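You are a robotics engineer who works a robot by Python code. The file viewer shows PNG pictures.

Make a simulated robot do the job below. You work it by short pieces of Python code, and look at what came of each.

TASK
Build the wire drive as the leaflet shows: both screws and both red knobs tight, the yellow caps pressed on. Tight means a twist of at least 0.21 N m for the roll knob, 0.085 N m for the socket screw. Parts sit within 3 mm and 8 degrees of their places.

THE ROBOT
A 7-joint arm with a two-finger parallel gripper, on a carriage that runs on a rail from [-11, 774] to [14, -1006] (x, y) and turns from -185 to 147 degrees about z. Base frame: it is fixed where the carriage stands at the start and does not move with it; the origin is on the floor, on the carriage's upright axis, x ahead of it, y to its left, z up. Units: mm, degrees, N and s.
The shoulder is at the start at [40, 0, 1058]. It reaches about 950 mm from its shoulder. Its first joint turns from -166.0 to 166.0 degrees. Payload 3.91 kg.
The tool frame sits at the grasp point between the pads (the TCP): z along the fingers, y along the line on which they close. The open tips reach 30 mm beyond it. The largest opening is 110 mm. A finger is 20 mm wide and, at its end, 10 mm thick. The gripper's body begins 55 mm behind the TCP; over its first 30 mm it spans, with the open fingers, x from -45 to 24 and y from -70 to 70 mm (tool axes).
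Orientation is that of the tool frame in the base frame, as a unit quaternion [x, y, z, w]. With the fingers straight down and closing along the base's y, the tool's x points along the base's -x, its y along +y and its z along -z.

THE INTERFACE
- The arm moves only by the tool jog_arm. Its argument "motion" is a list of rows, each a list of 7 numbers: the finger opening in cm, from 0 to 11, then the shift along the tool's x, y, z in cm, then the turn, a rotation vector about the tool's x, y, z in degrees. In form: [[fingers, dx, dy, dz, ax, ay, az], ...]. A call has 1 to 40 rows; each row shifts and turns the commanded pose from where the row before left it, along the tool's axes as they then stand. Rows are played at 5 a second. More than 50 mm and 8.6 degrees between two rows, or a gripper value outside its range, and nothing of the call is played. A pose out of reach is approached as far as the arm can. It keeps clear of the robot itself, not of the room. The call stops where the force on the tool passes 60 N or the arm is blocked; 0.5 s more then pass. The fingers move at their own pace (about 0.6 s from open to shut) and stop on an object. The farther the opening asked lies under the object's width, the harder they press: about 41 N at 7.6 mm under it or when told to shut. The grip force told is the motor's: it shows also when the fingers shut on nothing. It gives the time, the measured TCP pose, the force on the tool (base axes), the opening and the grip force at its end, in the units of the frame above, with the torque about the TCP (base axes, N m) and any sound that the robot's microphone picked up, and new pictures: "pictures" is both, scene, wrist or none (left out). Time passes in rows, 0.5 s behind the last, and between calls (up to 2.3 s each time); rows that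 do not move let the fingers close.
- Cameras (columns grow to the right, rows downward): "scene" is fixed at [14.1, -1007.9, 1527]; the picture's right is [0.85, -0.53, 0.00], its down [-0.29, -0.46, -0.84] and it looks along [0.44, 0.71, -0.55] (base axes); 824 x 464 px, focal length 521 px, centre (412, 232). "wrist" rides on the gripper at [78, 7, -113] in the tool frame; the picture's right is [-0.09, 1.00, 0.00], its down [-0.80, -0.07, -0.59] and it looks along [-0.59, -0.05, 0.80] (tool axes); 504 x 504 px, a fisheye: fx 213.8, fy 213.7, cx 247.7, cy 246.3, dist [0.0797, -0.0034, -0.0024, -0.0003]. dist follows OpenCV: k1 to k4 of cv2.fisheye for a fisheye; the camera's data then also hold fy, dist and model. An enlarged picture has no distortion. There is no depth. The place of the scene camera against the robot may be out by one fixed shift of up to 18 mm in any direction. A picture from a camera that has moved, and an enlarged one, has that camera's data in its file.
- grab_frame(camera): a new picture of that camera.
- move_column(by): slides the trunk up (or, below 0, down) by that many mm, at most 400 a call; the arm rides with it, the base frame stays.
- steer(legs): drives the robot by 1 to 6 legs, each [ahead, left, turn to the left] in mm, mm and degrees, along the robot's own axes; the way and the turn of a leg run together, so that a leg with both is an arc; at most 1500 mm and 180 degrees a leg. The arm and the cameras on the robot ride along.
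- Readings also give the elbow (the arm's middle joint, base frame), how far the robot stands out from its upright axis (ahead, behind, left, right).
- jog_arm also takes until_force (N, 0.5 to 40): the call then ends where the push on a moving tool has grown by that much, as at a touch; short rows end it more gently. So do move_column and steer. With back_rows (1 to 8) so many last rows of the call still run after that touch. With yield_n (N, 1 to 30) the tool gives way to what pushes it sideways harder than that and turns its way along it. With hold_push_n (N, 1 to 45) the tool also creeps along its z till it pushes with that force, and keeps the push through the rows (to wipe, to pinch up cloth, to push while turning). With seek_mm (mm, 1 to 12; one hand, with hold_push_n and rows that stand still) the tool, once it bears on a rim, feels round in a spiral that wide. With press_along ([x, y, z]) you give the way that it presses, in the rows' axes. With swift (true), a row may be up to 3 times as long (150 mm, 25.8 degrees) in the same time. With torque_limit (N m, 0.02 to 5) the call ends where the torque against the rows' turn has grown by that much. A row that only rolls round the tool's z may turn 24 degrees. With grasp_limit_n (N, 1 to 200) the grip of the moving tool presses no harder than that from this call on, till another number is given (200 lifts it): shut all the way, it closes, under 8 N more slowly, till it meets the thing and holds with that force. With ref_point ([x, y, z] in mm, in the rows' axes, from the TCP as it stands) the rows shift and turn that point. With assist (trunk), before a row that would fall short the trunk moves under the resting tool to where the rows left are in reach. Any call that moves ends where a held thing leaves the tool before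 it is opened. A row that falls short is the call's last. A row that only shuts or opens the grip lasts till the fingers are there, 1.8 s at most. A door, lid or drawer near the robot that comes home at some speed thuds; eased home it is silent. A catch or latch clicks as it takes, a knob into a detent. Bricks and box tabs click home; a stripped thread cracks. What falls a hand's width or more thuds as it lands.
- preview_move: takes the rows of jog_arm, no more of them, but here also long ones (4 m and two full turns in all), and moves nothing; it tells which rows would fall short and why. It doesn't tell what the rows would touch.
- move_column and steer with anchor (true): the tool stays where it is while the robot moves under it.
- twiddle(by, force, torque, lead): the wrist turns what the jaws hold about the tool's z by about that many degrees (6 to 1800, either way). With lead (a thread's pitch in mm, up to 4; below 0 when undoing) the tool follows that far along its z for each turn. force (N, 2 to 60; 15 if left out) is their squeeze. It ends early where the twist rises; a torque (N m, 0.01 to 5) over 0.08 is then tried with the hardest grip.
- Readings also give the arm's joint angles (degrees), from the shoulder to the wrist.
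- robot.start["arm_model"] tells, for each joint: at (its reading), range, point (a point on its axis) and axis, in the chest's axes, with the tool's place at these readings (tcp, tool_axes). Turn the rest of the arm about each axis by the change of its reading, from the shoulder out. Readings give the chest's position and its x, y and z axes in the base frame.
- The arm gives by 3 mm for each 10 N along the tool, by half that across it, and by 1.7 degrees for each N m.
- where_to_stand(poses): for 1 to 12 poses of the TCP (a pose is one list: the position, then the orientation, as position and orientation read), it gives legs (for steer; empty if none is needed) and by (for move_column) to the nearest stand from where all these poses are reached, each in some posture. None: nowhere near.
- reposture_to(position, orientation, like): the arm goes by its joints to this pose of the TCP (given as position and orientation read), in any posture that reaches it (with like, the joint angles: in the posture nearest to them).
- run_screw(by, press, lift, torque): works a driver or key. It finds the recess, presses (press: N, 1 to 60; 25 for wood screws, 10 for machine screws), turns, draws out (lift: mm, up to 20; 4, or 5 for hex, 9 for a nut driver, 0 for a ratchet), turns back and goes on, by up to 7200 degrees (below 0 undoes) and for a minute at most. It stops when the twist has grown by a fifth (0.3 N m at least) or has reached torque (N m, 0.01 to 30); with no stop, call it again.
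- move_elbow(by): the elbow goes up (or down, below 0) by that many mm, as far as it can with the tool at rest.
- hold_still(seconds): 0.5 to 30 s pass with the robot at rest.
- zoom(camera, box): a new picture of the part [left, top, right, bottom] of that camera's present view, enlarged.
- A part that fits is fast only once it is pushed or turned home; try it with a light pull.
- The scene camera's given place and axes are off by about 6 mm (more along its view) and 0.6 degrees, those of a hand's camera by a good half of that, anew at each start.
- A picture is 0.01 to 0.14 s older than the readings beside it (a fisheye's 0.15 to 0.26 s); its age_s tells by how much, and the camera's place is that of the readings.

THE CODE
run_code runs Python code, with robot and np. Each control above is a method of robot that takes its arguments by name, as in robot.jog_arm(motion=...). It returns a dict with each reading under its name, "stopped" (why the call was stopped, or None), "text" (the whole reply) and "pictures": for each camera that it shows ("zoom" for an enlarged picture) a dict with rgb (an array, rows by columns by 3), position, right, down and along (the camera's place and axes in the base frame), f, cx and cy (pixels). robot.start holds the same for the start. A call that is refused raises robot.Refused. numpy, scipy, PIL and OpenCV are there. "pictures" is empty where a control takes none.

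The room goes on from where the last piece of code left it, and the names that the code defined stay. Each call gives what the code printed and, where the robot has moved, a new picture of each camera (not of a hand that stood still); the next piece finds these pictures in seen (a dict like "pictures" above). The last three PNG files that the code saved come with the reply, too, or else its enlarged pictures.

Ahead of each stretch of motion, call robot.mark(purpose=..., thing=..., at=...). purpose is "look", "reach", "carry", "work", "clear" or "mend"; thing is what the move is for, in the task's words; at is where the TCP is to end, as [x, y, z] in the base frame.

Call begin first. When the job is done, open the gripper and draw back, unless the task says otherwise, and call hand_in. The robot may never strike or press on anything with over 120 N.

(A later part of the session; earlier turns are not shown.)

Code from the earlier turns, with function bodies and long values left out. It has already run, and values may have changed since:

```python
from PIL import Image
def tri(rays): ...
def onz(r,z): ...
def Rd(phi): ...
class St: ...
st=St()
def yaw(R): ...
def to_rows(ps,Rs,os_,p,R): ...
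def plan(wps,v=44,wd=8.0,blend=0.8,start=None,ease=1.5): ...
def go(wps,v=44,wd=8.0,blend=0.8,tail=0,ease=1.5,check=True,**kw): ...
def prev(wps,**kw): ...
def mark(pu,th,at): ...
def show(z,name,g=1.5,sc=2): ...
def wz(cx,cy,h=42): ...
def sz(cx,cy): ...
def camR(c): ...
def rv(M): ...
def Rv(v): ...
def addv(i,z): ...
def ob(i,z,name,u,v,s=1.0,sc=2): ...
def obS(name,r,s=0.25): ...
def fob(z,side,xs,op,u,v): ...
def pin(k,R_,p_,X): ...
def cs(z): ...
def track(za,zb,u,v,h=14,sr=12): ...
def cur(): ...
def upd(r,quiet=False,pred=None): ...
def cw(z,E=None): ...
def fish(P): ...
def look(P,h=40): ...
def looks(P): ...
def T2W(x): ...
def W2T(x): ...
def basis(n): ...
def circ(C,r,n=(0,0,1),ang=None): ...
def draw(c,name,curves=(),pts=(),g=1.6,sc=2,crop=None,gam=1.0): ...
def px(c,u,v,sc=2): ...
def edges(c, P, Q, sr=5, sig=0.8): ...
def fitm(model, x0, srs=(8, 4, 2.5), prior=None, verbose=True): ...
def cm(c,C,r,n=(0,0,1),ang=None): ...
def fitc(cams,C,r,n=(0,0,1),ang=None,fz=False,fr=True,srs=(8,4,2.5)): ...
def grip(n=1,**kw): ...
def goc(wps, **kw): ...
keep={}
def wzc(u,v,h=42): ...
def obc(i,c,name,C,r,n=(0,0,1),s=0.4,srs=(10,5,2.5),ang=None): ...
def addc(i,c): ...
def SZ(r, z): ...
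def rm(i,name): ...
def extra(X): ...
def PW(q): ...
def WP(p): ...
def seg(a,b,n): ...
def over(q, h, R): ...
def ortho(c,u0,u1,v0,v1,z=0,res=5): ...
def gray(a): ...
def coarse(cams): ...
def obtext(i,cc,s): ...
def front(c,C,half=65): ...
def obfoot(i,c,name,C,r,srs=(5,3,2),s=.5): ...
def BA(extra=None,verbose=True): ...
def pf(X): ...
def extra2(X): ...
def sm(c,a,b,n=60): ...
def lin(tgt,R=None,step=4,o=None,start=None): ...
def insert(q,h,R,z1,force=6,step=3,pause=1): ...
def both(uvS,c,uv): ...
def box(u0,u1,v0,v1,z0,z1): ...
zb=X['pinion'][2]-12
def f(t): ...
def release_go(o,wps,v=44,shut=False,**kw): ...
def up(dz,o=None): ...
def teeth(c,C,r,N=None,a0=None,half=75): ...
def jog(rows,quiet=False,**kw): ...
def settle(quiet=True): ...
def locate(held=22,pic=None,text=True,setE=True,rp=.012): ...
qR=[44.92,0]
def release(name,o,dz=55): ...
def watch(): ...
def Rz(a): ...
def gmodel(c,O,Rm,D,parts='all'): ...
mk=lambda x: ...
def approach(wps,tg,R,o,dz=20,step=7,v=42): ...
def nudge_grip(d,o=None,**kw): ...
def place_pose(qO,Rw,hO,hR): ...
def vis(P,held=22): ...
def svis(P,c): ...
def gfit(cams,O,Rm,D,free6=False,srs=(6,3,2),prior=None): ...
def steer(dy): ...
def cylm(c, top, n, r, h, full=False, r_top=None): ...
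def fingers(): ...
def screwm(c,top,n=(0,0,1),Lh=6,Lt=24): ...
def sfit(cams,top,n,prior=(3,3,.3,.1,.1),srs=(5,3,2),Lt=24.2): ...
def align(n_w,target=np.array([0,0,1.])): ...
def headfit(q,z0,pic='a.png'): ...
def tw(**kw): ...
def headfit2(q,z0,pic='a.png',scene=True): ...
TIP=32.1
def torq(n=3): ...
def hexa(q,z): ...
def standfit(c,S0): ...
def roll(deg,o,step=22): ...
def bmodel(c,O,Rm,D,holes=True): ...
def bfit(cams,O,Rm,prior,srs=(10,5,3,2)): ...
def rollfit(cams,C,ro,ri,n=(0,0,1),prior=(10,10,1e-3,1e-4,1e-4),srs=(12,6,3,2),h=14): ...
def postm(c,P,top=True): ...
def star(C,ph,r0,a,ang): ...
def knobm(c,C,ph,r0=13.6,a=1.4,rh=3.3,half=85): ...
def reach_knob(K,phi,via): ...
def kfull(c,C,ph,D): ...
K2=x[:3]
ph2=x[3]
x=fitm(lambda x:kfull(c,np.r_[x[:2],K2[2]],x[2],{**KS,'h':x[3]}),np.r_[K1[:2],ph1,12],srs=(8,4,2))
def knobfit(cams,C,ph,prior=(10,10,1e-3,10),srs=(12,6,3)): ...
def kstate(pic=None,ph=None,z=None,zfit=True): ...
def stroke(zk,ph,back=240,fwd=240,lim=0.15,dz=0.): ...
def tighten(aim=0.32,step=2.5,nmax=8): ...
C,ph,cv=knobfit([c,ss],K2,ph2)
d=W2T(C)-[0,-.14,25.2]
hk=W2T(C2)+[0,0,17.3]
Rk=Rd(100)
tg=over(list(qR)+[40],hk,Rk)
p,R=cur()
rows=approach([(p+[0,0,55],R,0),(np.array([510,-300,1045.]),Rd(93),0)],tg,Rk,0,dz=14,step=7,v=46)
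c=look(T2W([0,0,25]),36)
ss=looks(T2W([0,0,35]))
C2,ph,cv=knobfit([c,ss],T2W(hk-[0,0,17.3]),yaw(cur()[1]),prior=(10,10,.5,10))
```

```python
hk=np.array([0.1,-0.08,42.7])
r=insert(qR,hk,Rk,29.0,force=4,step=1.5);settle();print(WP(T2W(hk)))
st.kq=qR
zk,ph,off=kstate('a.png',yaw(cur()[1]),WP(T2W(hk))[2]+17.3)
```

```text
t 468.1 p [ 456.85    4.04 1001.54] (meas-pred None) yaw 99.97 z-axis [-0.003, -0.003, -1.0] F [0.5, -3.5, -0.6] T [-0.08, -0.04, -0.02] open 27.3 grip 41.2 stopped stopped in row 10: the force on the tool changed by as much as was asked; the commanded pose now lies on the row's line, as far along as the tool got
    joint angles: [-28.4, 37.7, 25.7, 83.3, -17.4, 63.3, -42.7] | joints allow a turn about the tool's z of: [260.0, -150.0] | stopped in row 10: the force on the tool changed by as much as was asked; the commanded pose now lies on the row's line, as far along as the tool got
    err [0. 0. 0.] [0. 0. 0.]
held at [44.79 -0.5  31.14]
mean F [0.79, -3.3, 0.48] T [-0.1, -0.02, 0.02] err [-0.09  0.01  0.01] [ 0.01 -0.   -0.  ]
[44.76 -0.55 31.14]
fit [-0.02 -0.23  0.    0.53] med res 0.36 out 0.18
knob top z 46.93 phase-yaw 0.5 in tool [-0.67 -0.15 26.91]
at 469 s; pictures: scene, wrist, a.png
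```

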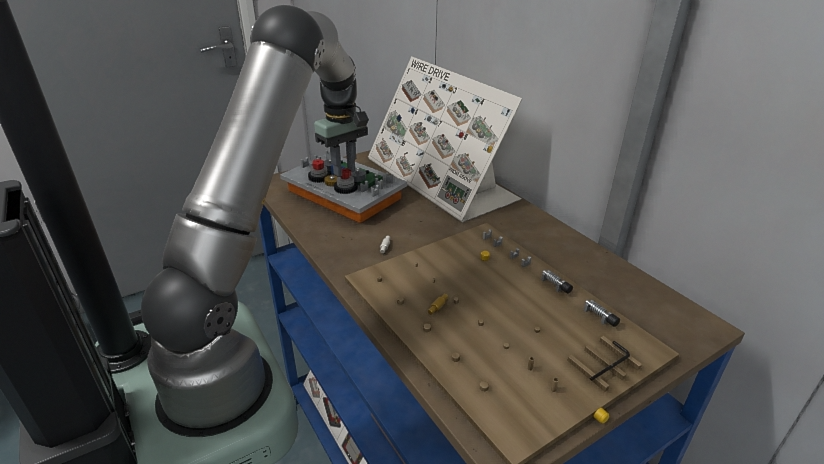

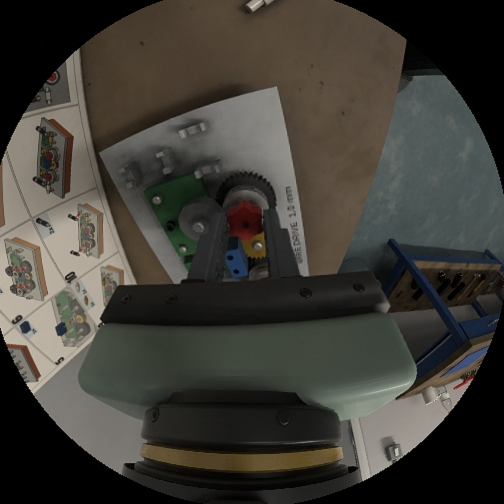

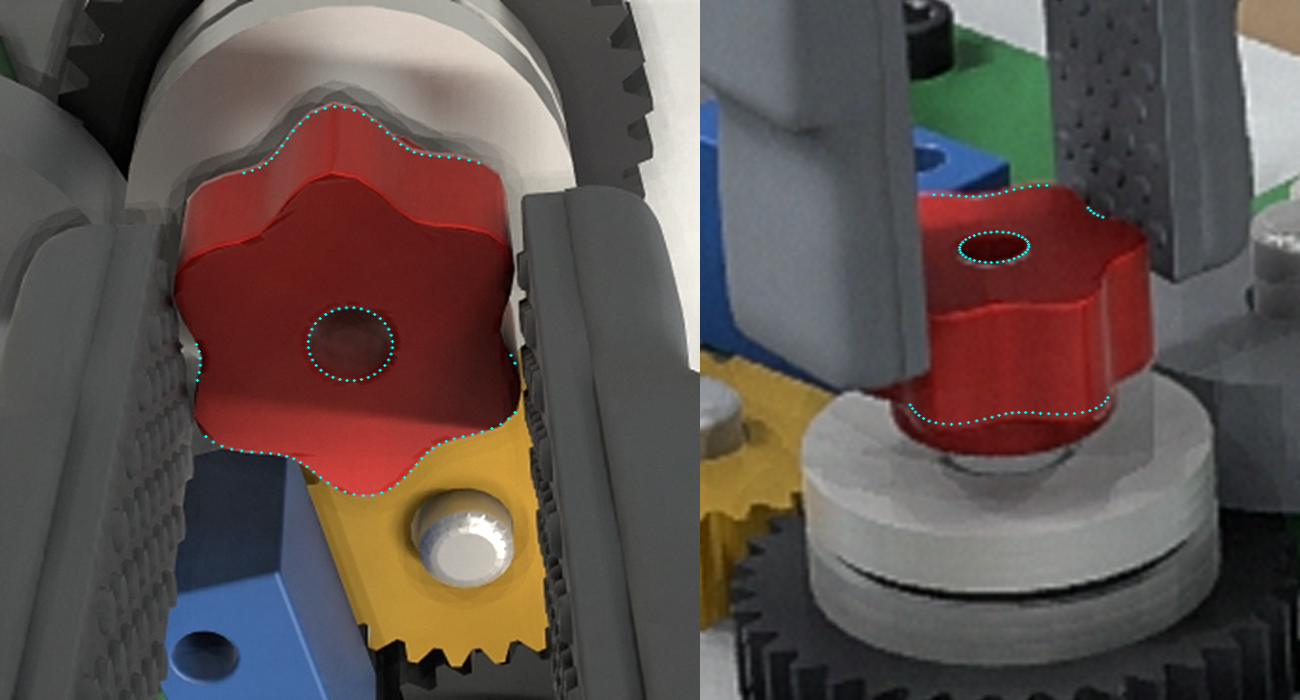

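```python
mark('work','red knob',cur()[0]-[0,0,4])
F=np.array(st.r['mean force']);d=cur()[1].T@np.array([F[0]*.15,F[1]*.15,0])
y0=yaw(cur()[1])
r=jog([[0,d[0]/10,d[1]/10,.07,0,0,0]]+roll(200,0,12),torque_limit=0.15);settle()
zk,ph,off=kstate('a.png',yaw(cur()[1]),46.9-0.5)
```

```text
t 472.6 p [ 456.65    3.62 1001.24] (meas-pred [-0.29  0.09  0.45]) yaw -100.00 z-axis [0.002, -0.003, -1.0] F [2.4, -3.8, -0.1] T [-0.02, -0.04, 0.04] open 27.3 grip 41.6 stopped None
    joint angles: [-57.6, 36.4, -18.5, 83.7, 12.1, 61.9, 136.5] | joints allow a turn about the tool's z of: [60.0, -350.0]
    err [-0.36  0.1   0.45] [ 0.03 -0.31  0.03]
mean F [1.69, -3.84, 0.03] T [-0.07, -0.02, 0.04] err [-0.32  0.14  0.47] [ 0.01 -0.29 -0.04]
fit [-0.26 -0.8   0.    2.42] med res 0.74 out 0.39
knob top z 46.31 phase-yaw 2.4 in tool [-0.88 -0.22 27.28]
at 473 s; pictures: scene, wrist, a.png
```

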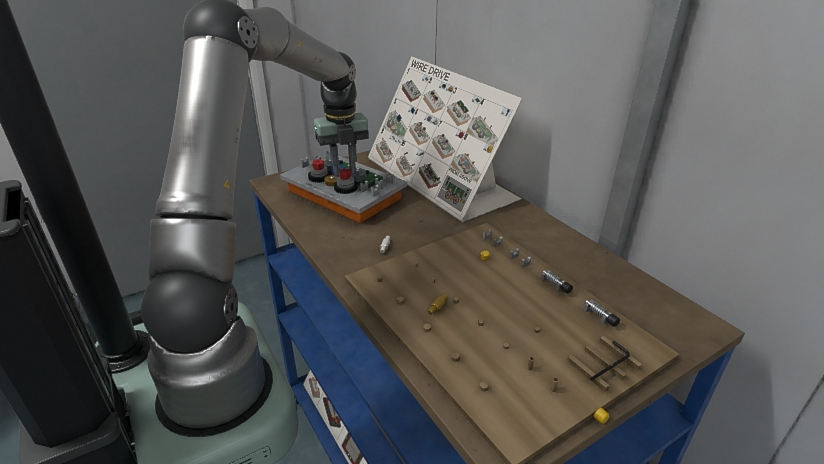

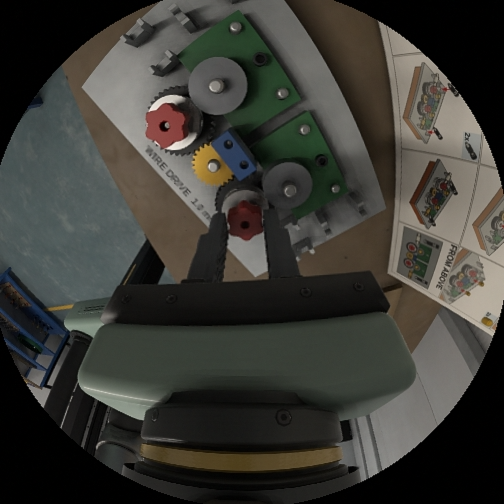

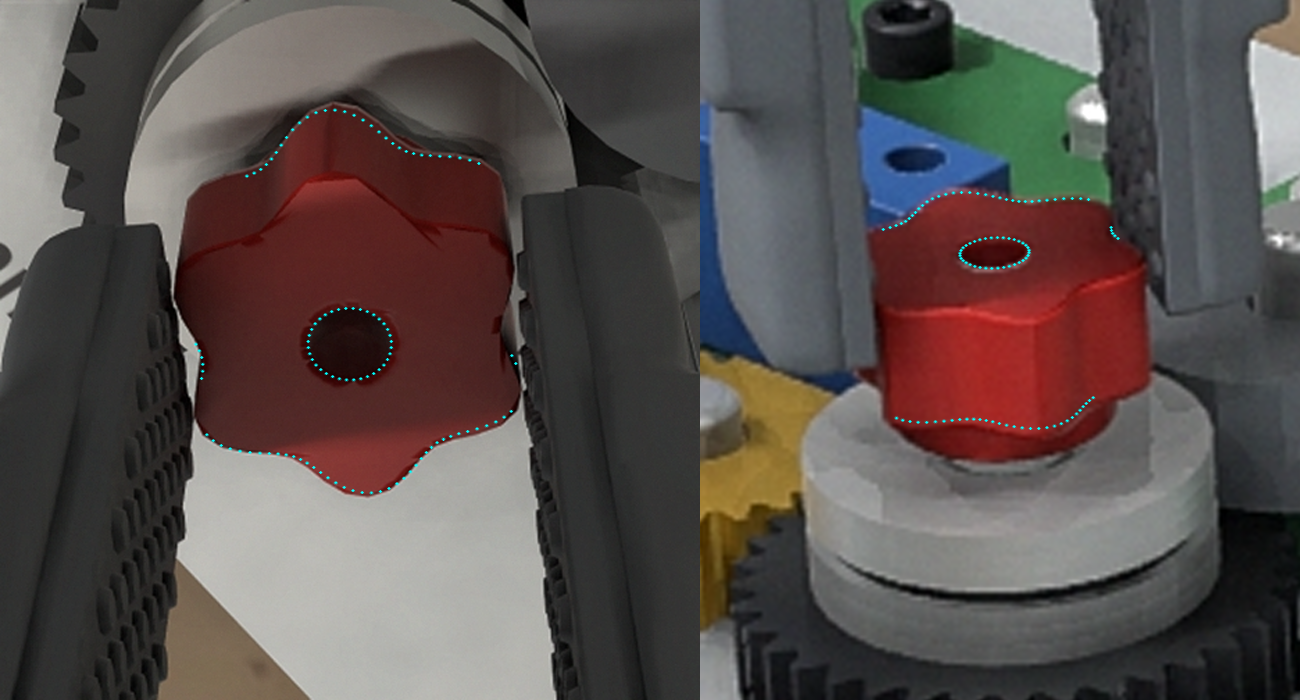

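```python
p,R=cur();st.E=(p-[0,0,1.7],R);st.var=.1;print(cur()[0]-p)
ph=yaw(cur()[1]);zk=46.35
for i in range(3):
    zk,ph,sp_=stroke(zk,ph)
    if sp_: break
```

```text
[ 0.   0.  -1.7]
mean F [-0.01, -0.02, 0.01] T [0.0, 0.01, 0.0] err [-0.31  0.5   0.63] [ 0.08 -0.16  0.29]
fit [-0.69  0.43  0.    1.12] med res 0.75 out 0.43
knob top z 46.24 phase-yaw 0.8 in tool [-0.87  0.   27.42]
 grip 27.4 [-0.37, -0.04, 2.54] -79.3
 turned 240 [3.3, -4.1, 2.6] [-0.09, 0.06, -0.03] None [] 135.2
mean F [-0.19, -0.11, -0.18] T [-0.01, -0.01, -0.01] err [-1.16  0.98  1.12] [ 0.37 -0.1   0.28]
fit [-0.19  0.82  0.    1.66] med res 0.71 out 0.43
knob top z 45.78 phase-yaw 1.8 in tool [-0.54 -0.6  25.6 ]
 grip 27.4 [-0.2, -0.3, 2.4] -81.0
 turned 240 [0.3, -3.3, 2.1] [0.04, 0.07, 0.03] None [] 133.8
mean F [0.13, 0.01, 0.01] T [0.03, 0.0, 0.0] err [-0.27  0.99  0.9 ] [ 0.24 -0.3   0.46]
fit [-0.41  0.88  0.   -0.16] med res 0.78 out 0.44
knob top z 45.16 phase-yaw -0.5 in tool [-0.83 -0.55 25.27]
 grip 27.2 [0.65, -2.56, 0.57] -80.5
 turned 240 [2.5, -2.7, 0.2] [-0.16, 0.15, 0.02] None [] 134.1
at 500 s; pictures: scene, wrist, a.png
```

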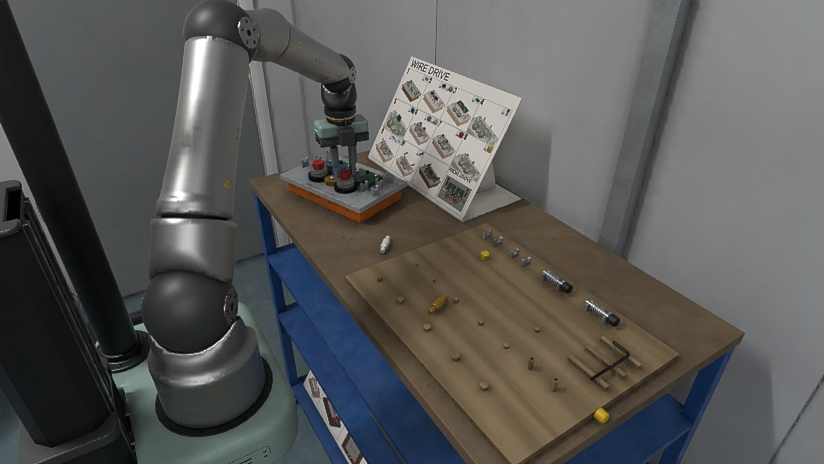

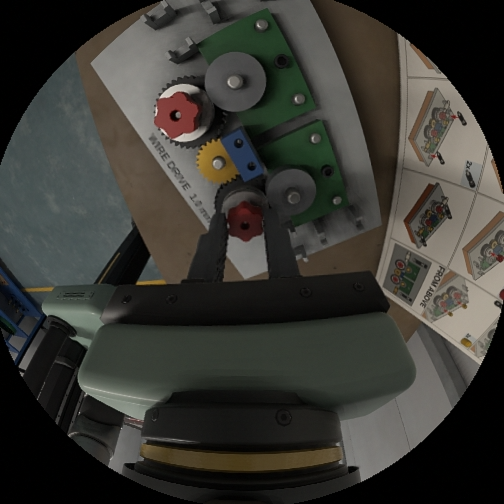

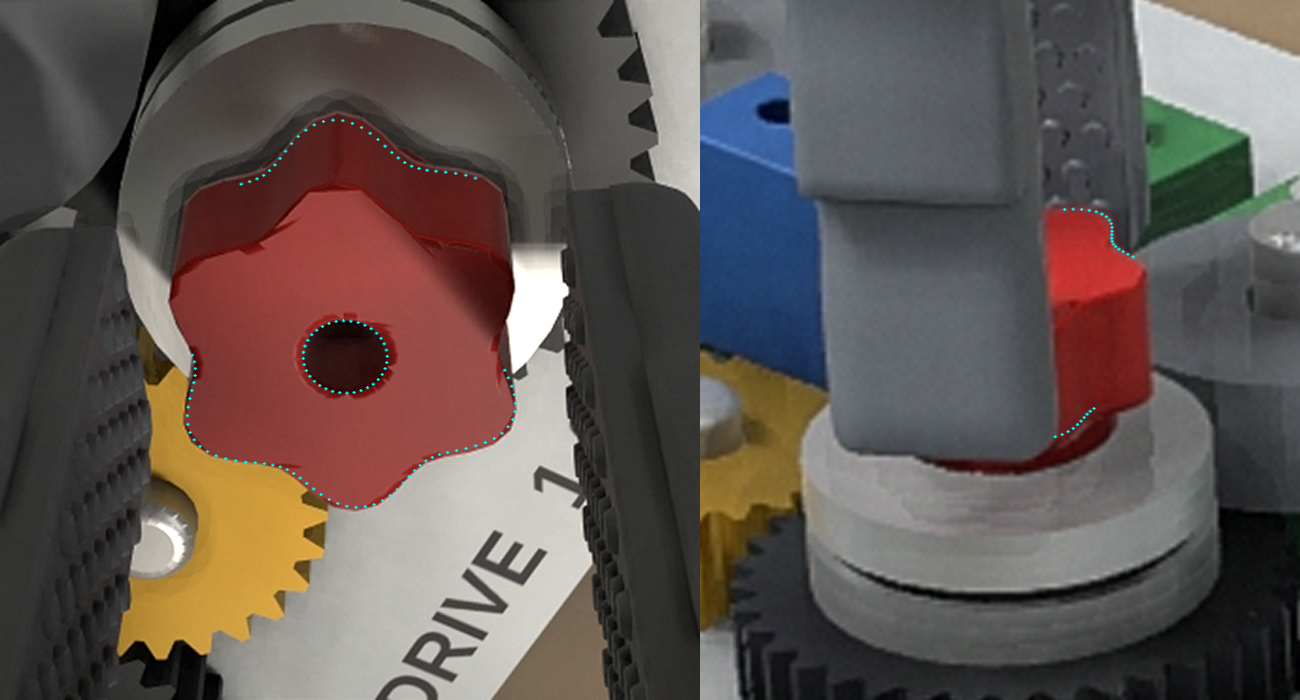

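```python
for i in range(3):
    zk,ph,sp_=stroke(zk,ph)
    if sp_: break
print(zk,ph,sp_)
```

```text
mean F [0.23, 0.09, 0.25] T [0.01, -0.03, -0.02] err [-1.26  1.2   0.4 ] [ 0.21 -0.02  0.46]
fit [ 0.27 -0.13  0.   -1.3 ] med res 0.81 out 0.40
knob top z 44.51 phase-yaw -1.5 in tool [ 0.29 -0.16 24.82]
 grip 27.4 [0.62, -0.3, -0.04] -79.3
 turned 240 [0.1, -4.0, 0.1] [0.02, 0.0, 0.03] None [] 135.5
mean F [-0.16, 0.53, -0.24] T [0.0, -0.01, -0.01] err [-1.57  0.51  1.43] [ 0.36 -0.13  0.26]
fit [-0.18  1.29  0.    0.79] med res 0.78 out 0.44
knob top z 43.81 phase-yaw 0.7 in tool [-0.97 -0.99 26.06]
 grip 27.0 [0.71, -0.69, 0.59] -80.0
 turned 241 [0.7, -3.7, -1.1] [0.01, 0.04, 0.0] None [] 134.9
mean F [-0.19, 0.11, 0.0] T [0.0, 0.01, 0.0] err [-1.01  0.32 -0.12] [ 0.54 -0.12  0.29]
fit [-0.1   0.02  0.   -1.11] med res 0.69 out 0.37
knob top z 43.14 phase-yaw -1.4 in tool [-0.1  -0.05 24.1 ]
 grip 27.3 [0.09, -0.53, -0.12] -78.9
 turned 37 [0.8, -1.3, 0.8] [-0.03, 0.06, -0.13] stopped in row 5: the torque grew by the amount asked; the commanded pose is now the measured one [] -46.1
43.0325400302716 103.59992952978453 stopped in row 5: the torque grew by the amount asked; the commanded pose is now the measured one
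at 523 s; pictures: scene, wrist, a.png
```

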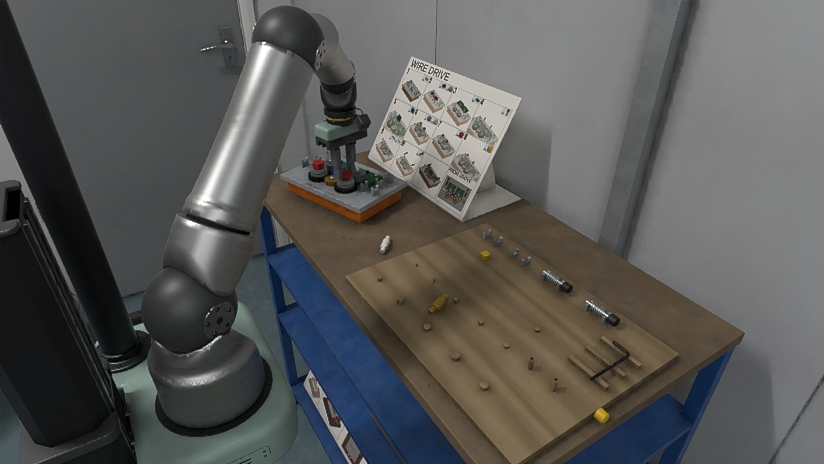

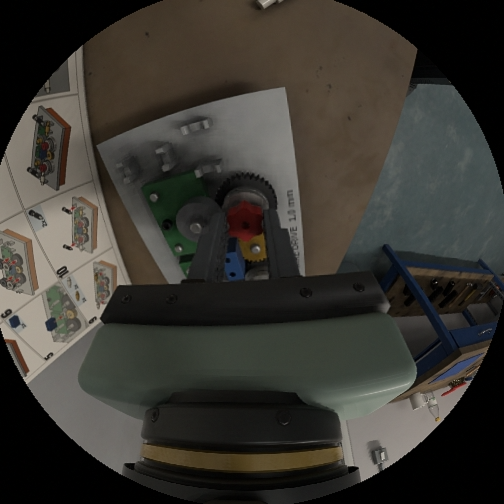

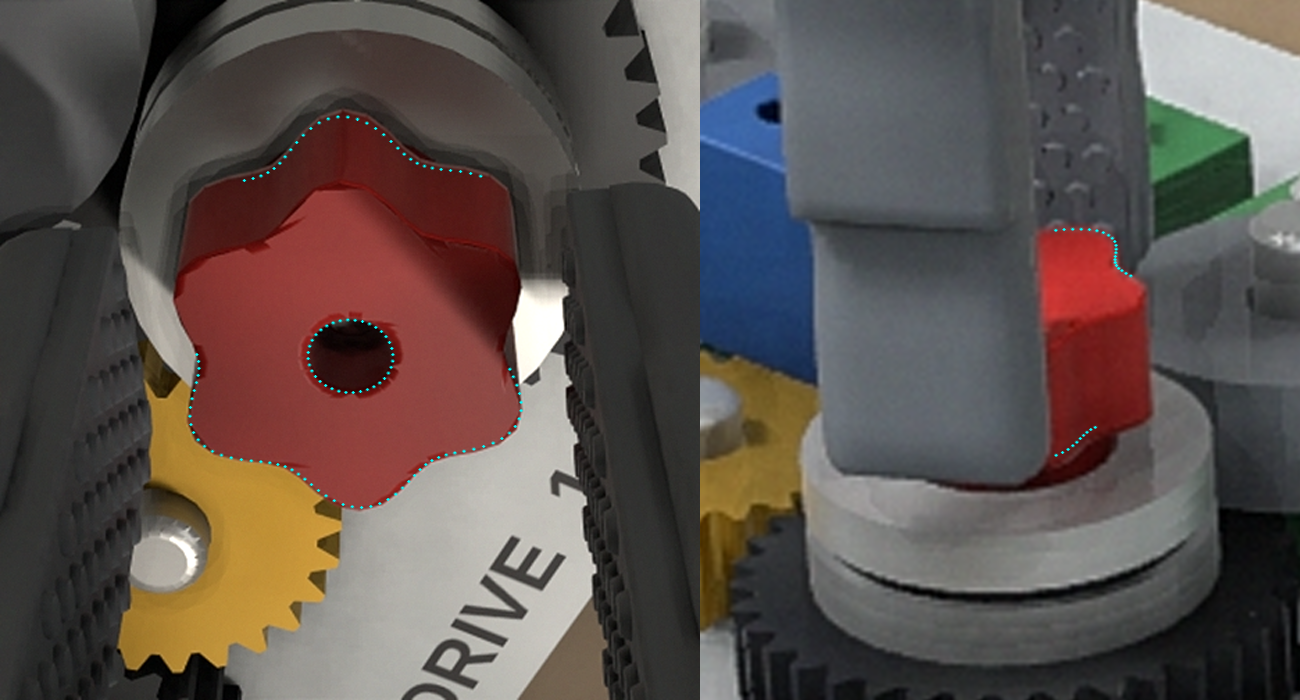

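```python
tighten(aim=0.31,nmax=4)
```

```text
0 yaw 103.6 -> 99.1 [0.03, 0.0, 0.15] [0.8, 0.4, 0.0] 27.3 None []
1 yaw 99.1 -> 94.5 [-0.01, 0.03, 0.21] [-0.2, 0.2, -0.3] 27.3 None []
2 yaw 94.5 -> 89.6 [-0.01, -0.01, 0.23] [-0.1, -0.1, 0.4] 27.3 None []
3 yaw 89.6 -> 84.6 [0.05, 0.16, 0.33] [0.9, 0.3, 0.6] 27.3 None []
at 526 s; pictures: scene, wrist
```

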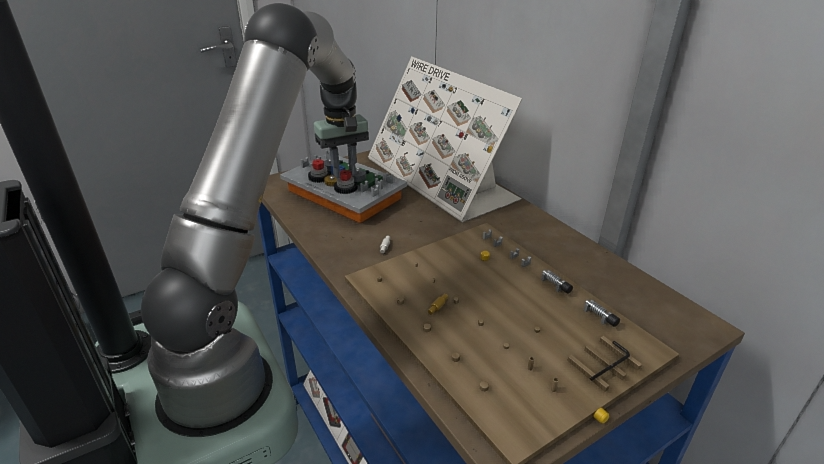

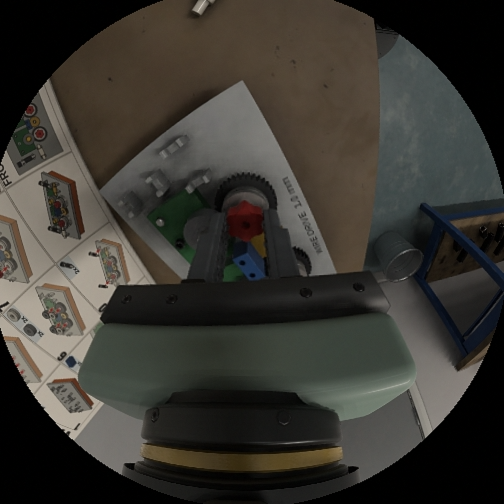

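```python
settle();locate(held=17)
keep['crR1']=look(PW([103,20,12]),42);keep['crR2']=look(PW([102,68,12]),42)
s1=looks([598,-349,900]);s2=looks([506.6,-735.7,886])
keep['cap1s']=s1;keep['cap2s']=s2
Image.fromarray(np.hstack([draw(keep['crR1'],None,[],sc=900/504),draw(keep['crR2'],None,[],sc=900/504)])).save('a.png')
Image.fromarray(np.hstack([draw(s1,None,[],sc=4,crop=(1300,580,2000,1280),g=1.6),draw(s2,None,[],sc=4,crop=(1300,580,2000,1280),g=1.6)])).save('b.png')
Image.fromarray(np.hstack([draw(keep['cap1'],None,[],sc=700/504),draw(keep['cap2'],None,[],sc=700/504)])).save('c.png')
```

```text
mean F [-0.06, -0.08, 0.24] T [0.03, -0.24, 0.2] err [-0.29 -0.47  0.38] [ 0.02 -0.04  0.89]
locate [ 0.54 -0.6  -0.54  0.   -0.01  0.03] ncc 0.99 med [(0, 0.11), (1, 0.25), (4, 1.01), (5, 3.12), (7, 0.26)]
at 526 s; pictures: scene, wrist, a.png, b.png, c.png
```

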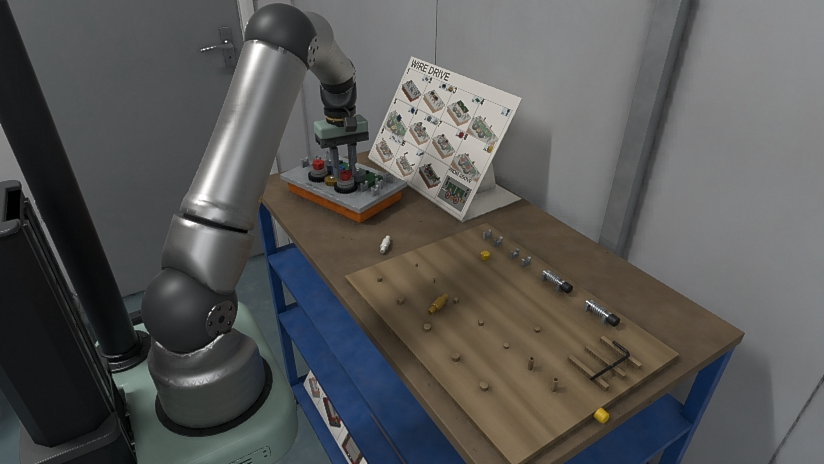

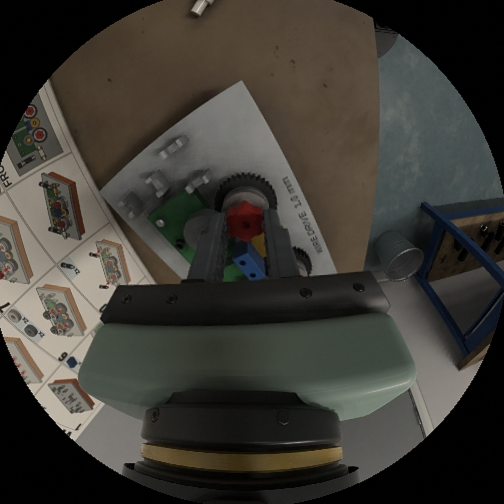

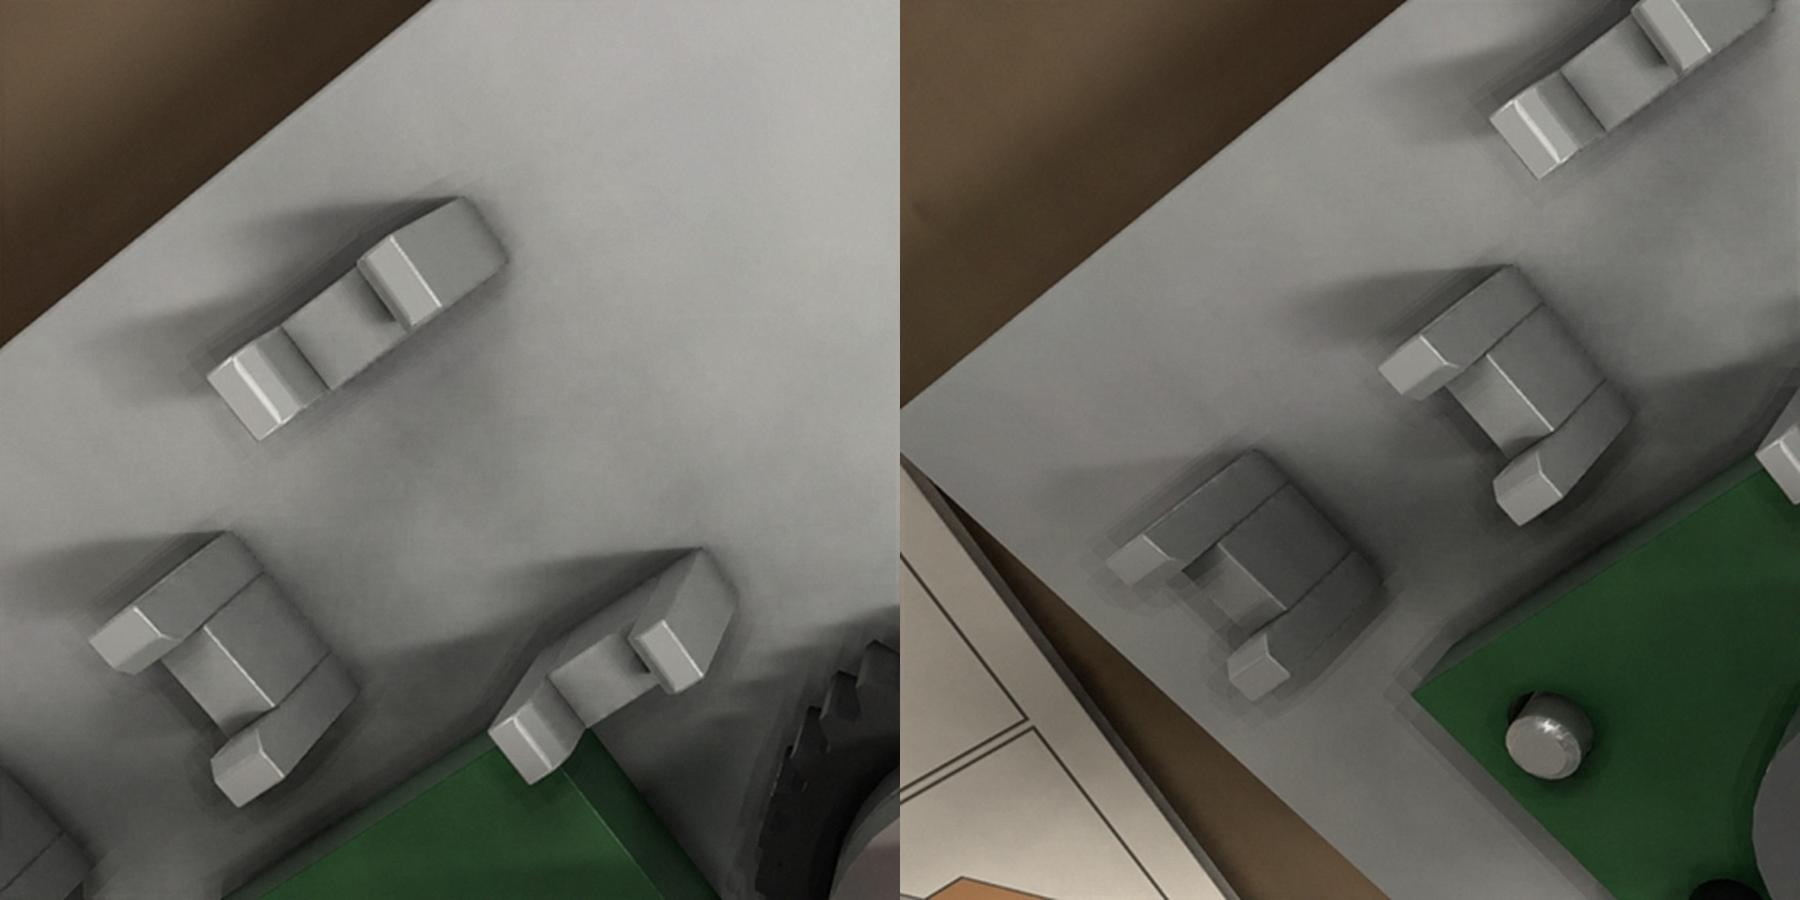

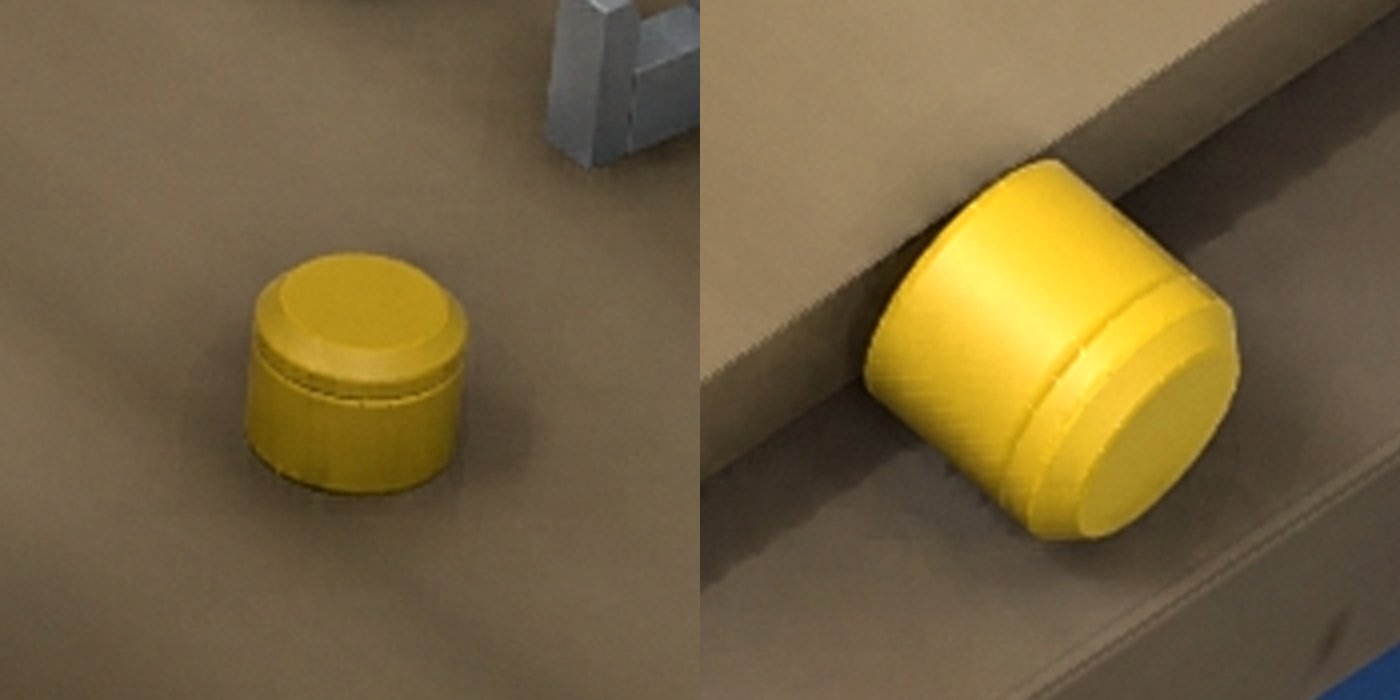

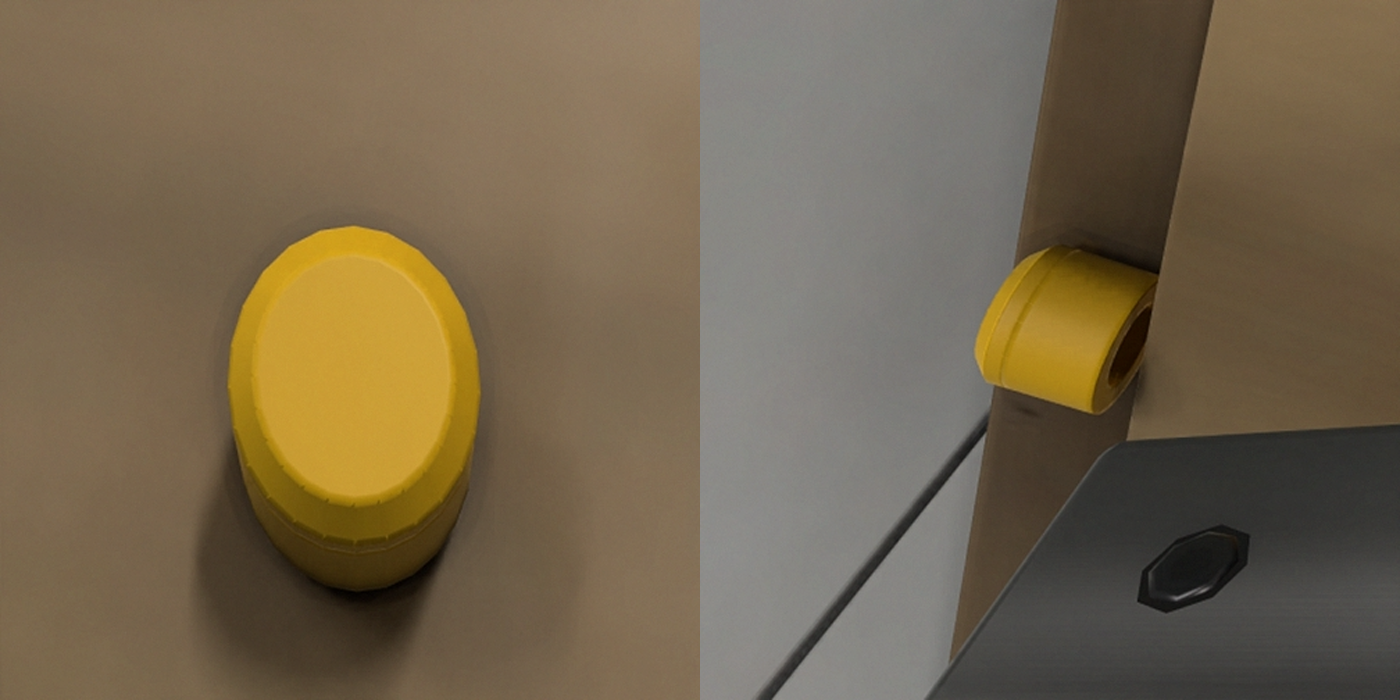

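```python
for i in range(4):
    r=upd(robot.hold_still(seconds=0.5),True,(cur()[0].copy(),.3));print(r['wrist_torque'],r['mean force'],yaw(cur()[1]),r['opening'])
```

```text
[-0.03, 0.12, 0.15] [-0.29, -0.21, 0.84] 84.40615161894492 27.3
[-0.1, -0.07, 0.15] [0.48, -0.02, 0.24] 84.30302444110023 27.3
[0.04, 0.01, 0.16] [0.43, -0.23, 0.24] 84.21320864127684 27.3
[-0.1, 0.21, 0.21] [0.43, 0.37, 0.41] 84.19326990964271 27.3
at 528 s; pictures: scene, wrist
```

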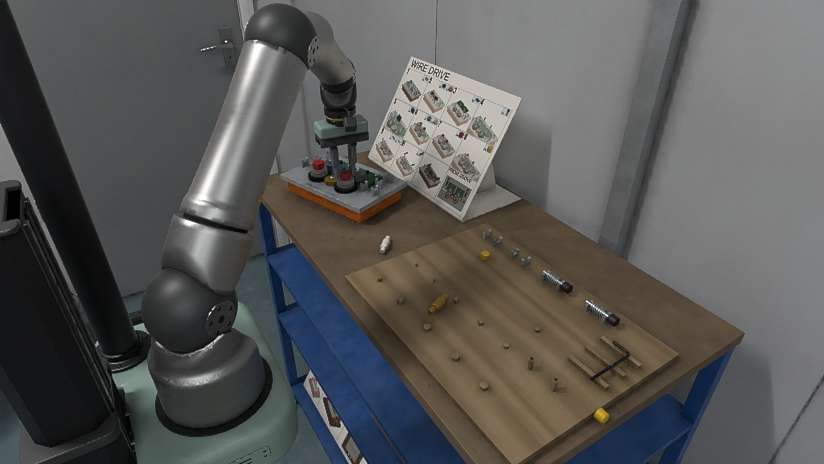

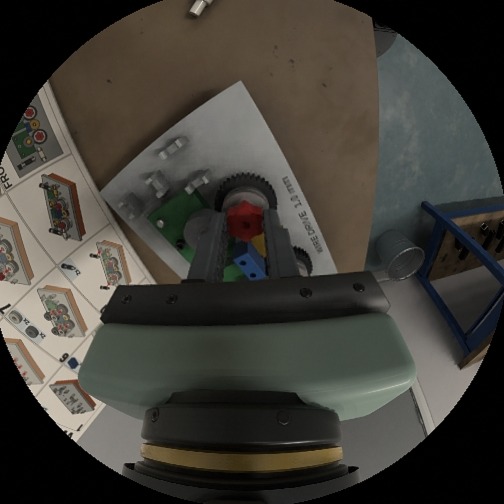

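```python
s1=keep['cap1s']
def sp4(c,u,v,x0=1300,y0=580): return px(c,u+x0,v+y0,4)
# top flat centre in scene crop
r1=sp4(s1,363,301);r2=px(keep['cap1'],351,377,700/504)
print(tri([r1,r2]))
def capm(c,top,n=(0,0,1),S=None):
    rt,ro,ch,H=S if S is not None else CS
    n=np.array(n,float);n=n/np.linalg.norm(n);a,b=basis(n);d=c['position']-top;a0=np.degrees(np.arctan2(d@b,d@a));out=[]
    el=np.degrees(np.arcsin(d@n/np.linalg.norm(d)))
    if el>8: out.append(cm(c,top,rt,n,np.arange(0,360,8.)))
    if el>45: out.append(cm(c,top-n*ch,ro,n,a0+180+np.arange(-90,91,8.)))
    if el<60:
        for s in(-88,88):
            e=ro*(np.cos(np.radians(a0+s))*a+np.sin(np.radians(a0+s))*b);P,Q=seg(top+e-n*(ch+.5),top+e-n*(H-.8),14);out.append((c,P,Q))
    out.append(cm(c,top-n*H,ro,n,a0+np.arange(-70,71,6.)))
    return out
CS=[6.7,8.7,2,14]
C0=onz(r1,zb+14);print(C0)
def model(x): return capm(s1,np.array([x[0],x[1],zb+x[5]]),S=x[2:6])
x=fitm(model,[C0[0],C0[1]]+CS,srs=(6,4,2));CS=list(x[2:6]);CAP1=np.array([x[0],x[1],zb+x[5]])
def model2(y): return capm(keep['cap1'],CAP1+[y[0],y[1],0],S=list(y[2:5])+[CS[3]])
y=fitm(model2,[0,0]+CS[:3],srs=(20,10,4,2))
Image.fromarray(np.hstack([draw(s1,None,[m[1] for m in model(x)],sc=4,crop=(1300,580,2000,1280)),draw(keep['cap1'],None,[m[1] for m in model2(y)],sc=700/504)])).save('a.png')
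```

```text
(array([ 598.72, -349.31,  904.91]), array([0.01, 0.01]))
[ 599.36 -348.56  904.23]
Traceback (most recent call last):
  File "code118", line 20, in <module>
    x=fitm(model,[C0[0],C0[1]]+CS,srs=(6,4,2));CS=list(x[2:6]);CAP1=np.array([x[0],x[1],zb+x[5]])
  File "code17", line 75, in fitm
    s=least_squares(f,x,loss='cauchy',f_scale=max(.5,sr/5));x=s.x
  File "code17", line 72, in f
    r=[w_*((proj(c,P)-e[0])*e[1]).sum(1) for (c,P,Q),e,w_ in zip(model(x),Es,ws)]
            ~~~~~~~~~^~~~~
ValueError: operands could not be broadcast together with shapes (14,2) (45,2)
at 528 s; pictures: none, as the robot has not moved
```

```python
def capm(c,top,n=(0,0,1),S=None,ref=None):
    rt,ro,ch,H=S if S is not None else CS
    n=np.array(n,float);n=n/np.linalg.norm(n);a,b=basis(n);d=c['position']-top;a0=np.degrees(np.arctan2(d@b,d@a));out=[]
    t0,n0=ref if ref is not None else (top,n);d0=c['position']-t0;el=np.degrees(np.arcsin(d0@n0/np.linalg.norm(d0)))
    if el>8: out.append(cm(c,top,rt,n,np.arange(0,360,8.)))
    if el>42: out.append(cm(c,top-n*ch,ro,n,a0+180+np.arange(-90,91,8.)))
    if abs(el)<62:
        for s in(-88,88):
            e=ro*(np.cos(np.radians(a0+s))*a+np.sin(np.radians(a0+s))*b);P,Q=seg(top+e-n*(ch+.5),top+e-n*(H-.8),14);out.append((c,P,Q))
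    out.append(cm(c,top-n*H,ro,n,a0+np.arange(-70,71,6.) if el>-8 else np.arange(0,360,8.)))
    if el<=8: out.append(cm(c,top,rt,n,a0+np.arange(-60,61,6.)))
    return out
CS=np.array([6.7,8.7,2,14.6]);C0=onz(r1,zb+14.6);Z=np.array([0,0,1.])
def model(x): return capm(s1,C0+[x[0],x[1],x[5]],S=CS+x[2:6],ref=(C0,Z))
x=fitm(model,np.zeros(6),srs=(6,4,2),prior=[9,9,9,9,1,9]);cv1=[m[1] for m in model(x)];CS=CS+x[2:6];CAP1=C0+[x[0],x[1],x[5]];print(CS,CAP1)
def model2(y): return capm(keep['cap1'],CAP1+[y[0],y[1],0],S=CS+[y[2],y[3],y[4],0],ref=(CAP1,Z))
y=fitm(model2,np.zeros(5),srs=(20,10,4,2),prior=[9,9,9,9,1])
Image.fromarray(np.hstack([draw(s1,None,cv1,sc=4,crop=(1300,580,2000,1280)),draw(keep['cap1'],None,[m[1] for m in model2(y)],sc=700/504)])).save('a.png')
```

```text
fit [ 0.33  0.33  0.4  -0.02 -0.   -0.35] med res 0.10 out 0.00
[ 7.1   8.68  2.   14.25] [ 599.12 -348.88  904.48]
fit [-1.25 -0.42  0.3   0.55  3.17] med res 0.34 out 0.12
at 528 s; pictures: a.png
```

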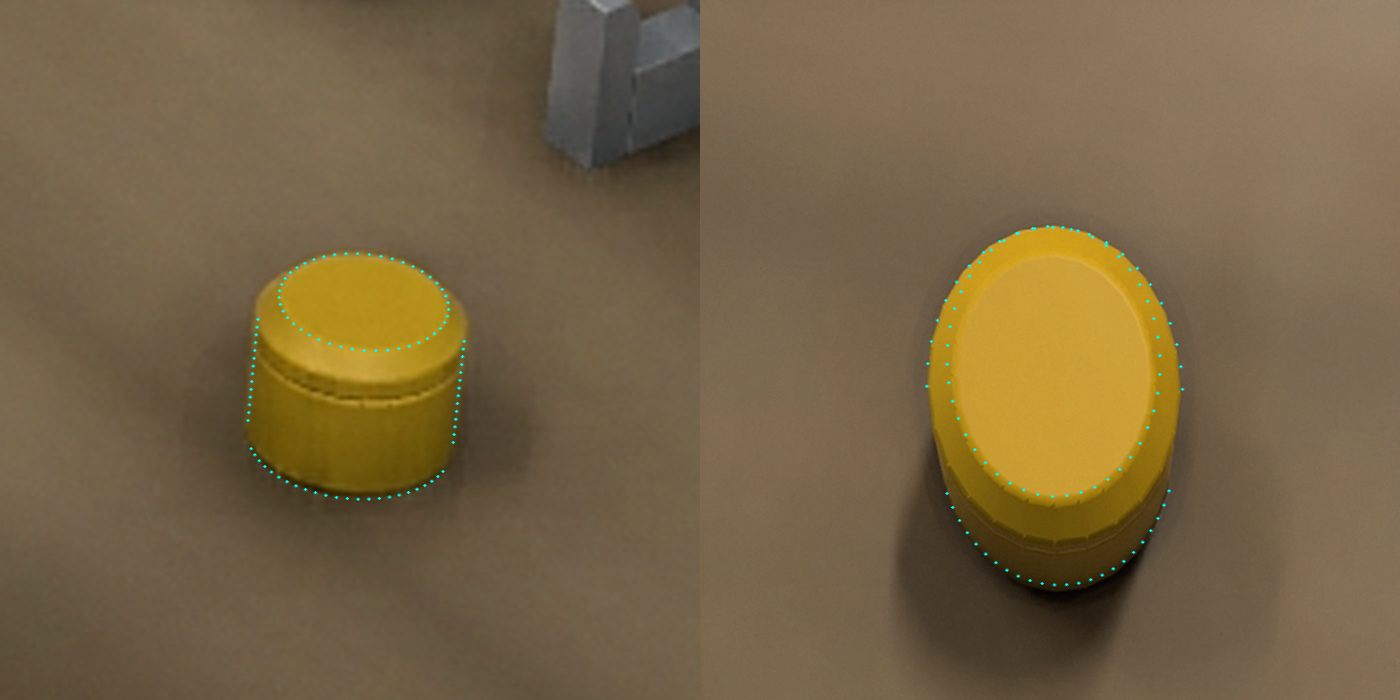

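```python
CS=np.array([7,8.9,2,14.]);CAP1=np.array([599,-349,904.2])
def capfit(cams,C,n=Z,prior=(10,10,1e-3,1e-3,1e-3),srs=(12,6,3),held=0):
    n=np.array(n,float);a,b=basis(n)
    ms=[[(vis(P,held) if 'E' in c else svis(P,c)) for _,P,Q in capm(c,C,n)] for c in cams]
    nn=lambda x:(n+np.radians(x[3])*a+np.radians(x[4])*b)/np.linalg.norm(n+np.radians(x[3])*a+np.radians(x[4])*b)
    def model(x): return [(c,P[m],Q[m]) for c,mm in zip(cams,ms) for (_,P,Q),m in zip(capm(c,C+x[:3],nn(x),ref=(C,n)),mm) if m.sum()>2]
    x=fitm(model,np.zeros(5),srs,prior=prior)
    return C+x[:3],nn(x),[[m[1] for m in model(x) if m[0] is c] for c in cams]
def two(c,ss,cv,name='a.png',g=1.6):
    Image.fromarray(np.hstack([draw(c,None,cv[0],sc=700/504),draw(ss,None,cv[1],sc=4,crop=(1300,580,2000,1280),g=g)])).save(name)
release('red knob',36)
Rc=Rd(45);Tc=CAP1+[0,0,TIP-10];p,R=cur()
mark('reach','yellow cap',Tc)
rows=approach([(p+[0,0,45],R,36),(np.array([530,-150,1035.]),Rd(65),32)],Tc,Rc,32,dz=16,step=7,v=46)
print(len(rows),robot.preview_move(motion=rows)['text']);jog(rows);settle()
c=look(CAP1,30);ss=looks(CAP1)
C,n,cv=capfit([c,ss],CAP1,srs=(24,12,6,3));print(C,W2T(C));two(c,ss,cv)
```

```text
16 every row is in reach
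t 532.4 p [ 597.58 -349.36  926.17] (meas-pred [-1.55 -0.39 -0.15]) yaw 44.74 z-axis [-0.0, 0.002, -1.0] F [0.9, -0.2, -0.3] T [0.0, 0.01, -0.03] open 31.9 grip 0.0 stopped None
    joint angles: [-0.1, 37.3, 8.5, 93.9, -6.6, 49.2, -33.6] | joints allow a turn about the tool's z of: [250.0, -180.0]
    err [ 2.08  0.5  -0.46] [0.15 0.09 0.34]
mean F [0.09, -0.01, -0.33] T [-0.03, -0.01, -0.01] err [2.02 0.56 0.01] [0.16 0.06 0.34]
fit [ 0.06  0.48 -0.   -0.   -0.  ] med res 0.38 out 0.14
[ 599.06 -348.52  904.2 ] [-1.68 -0.59 22.27]
at 533 s; pictures: scene, wrist, a.png
```

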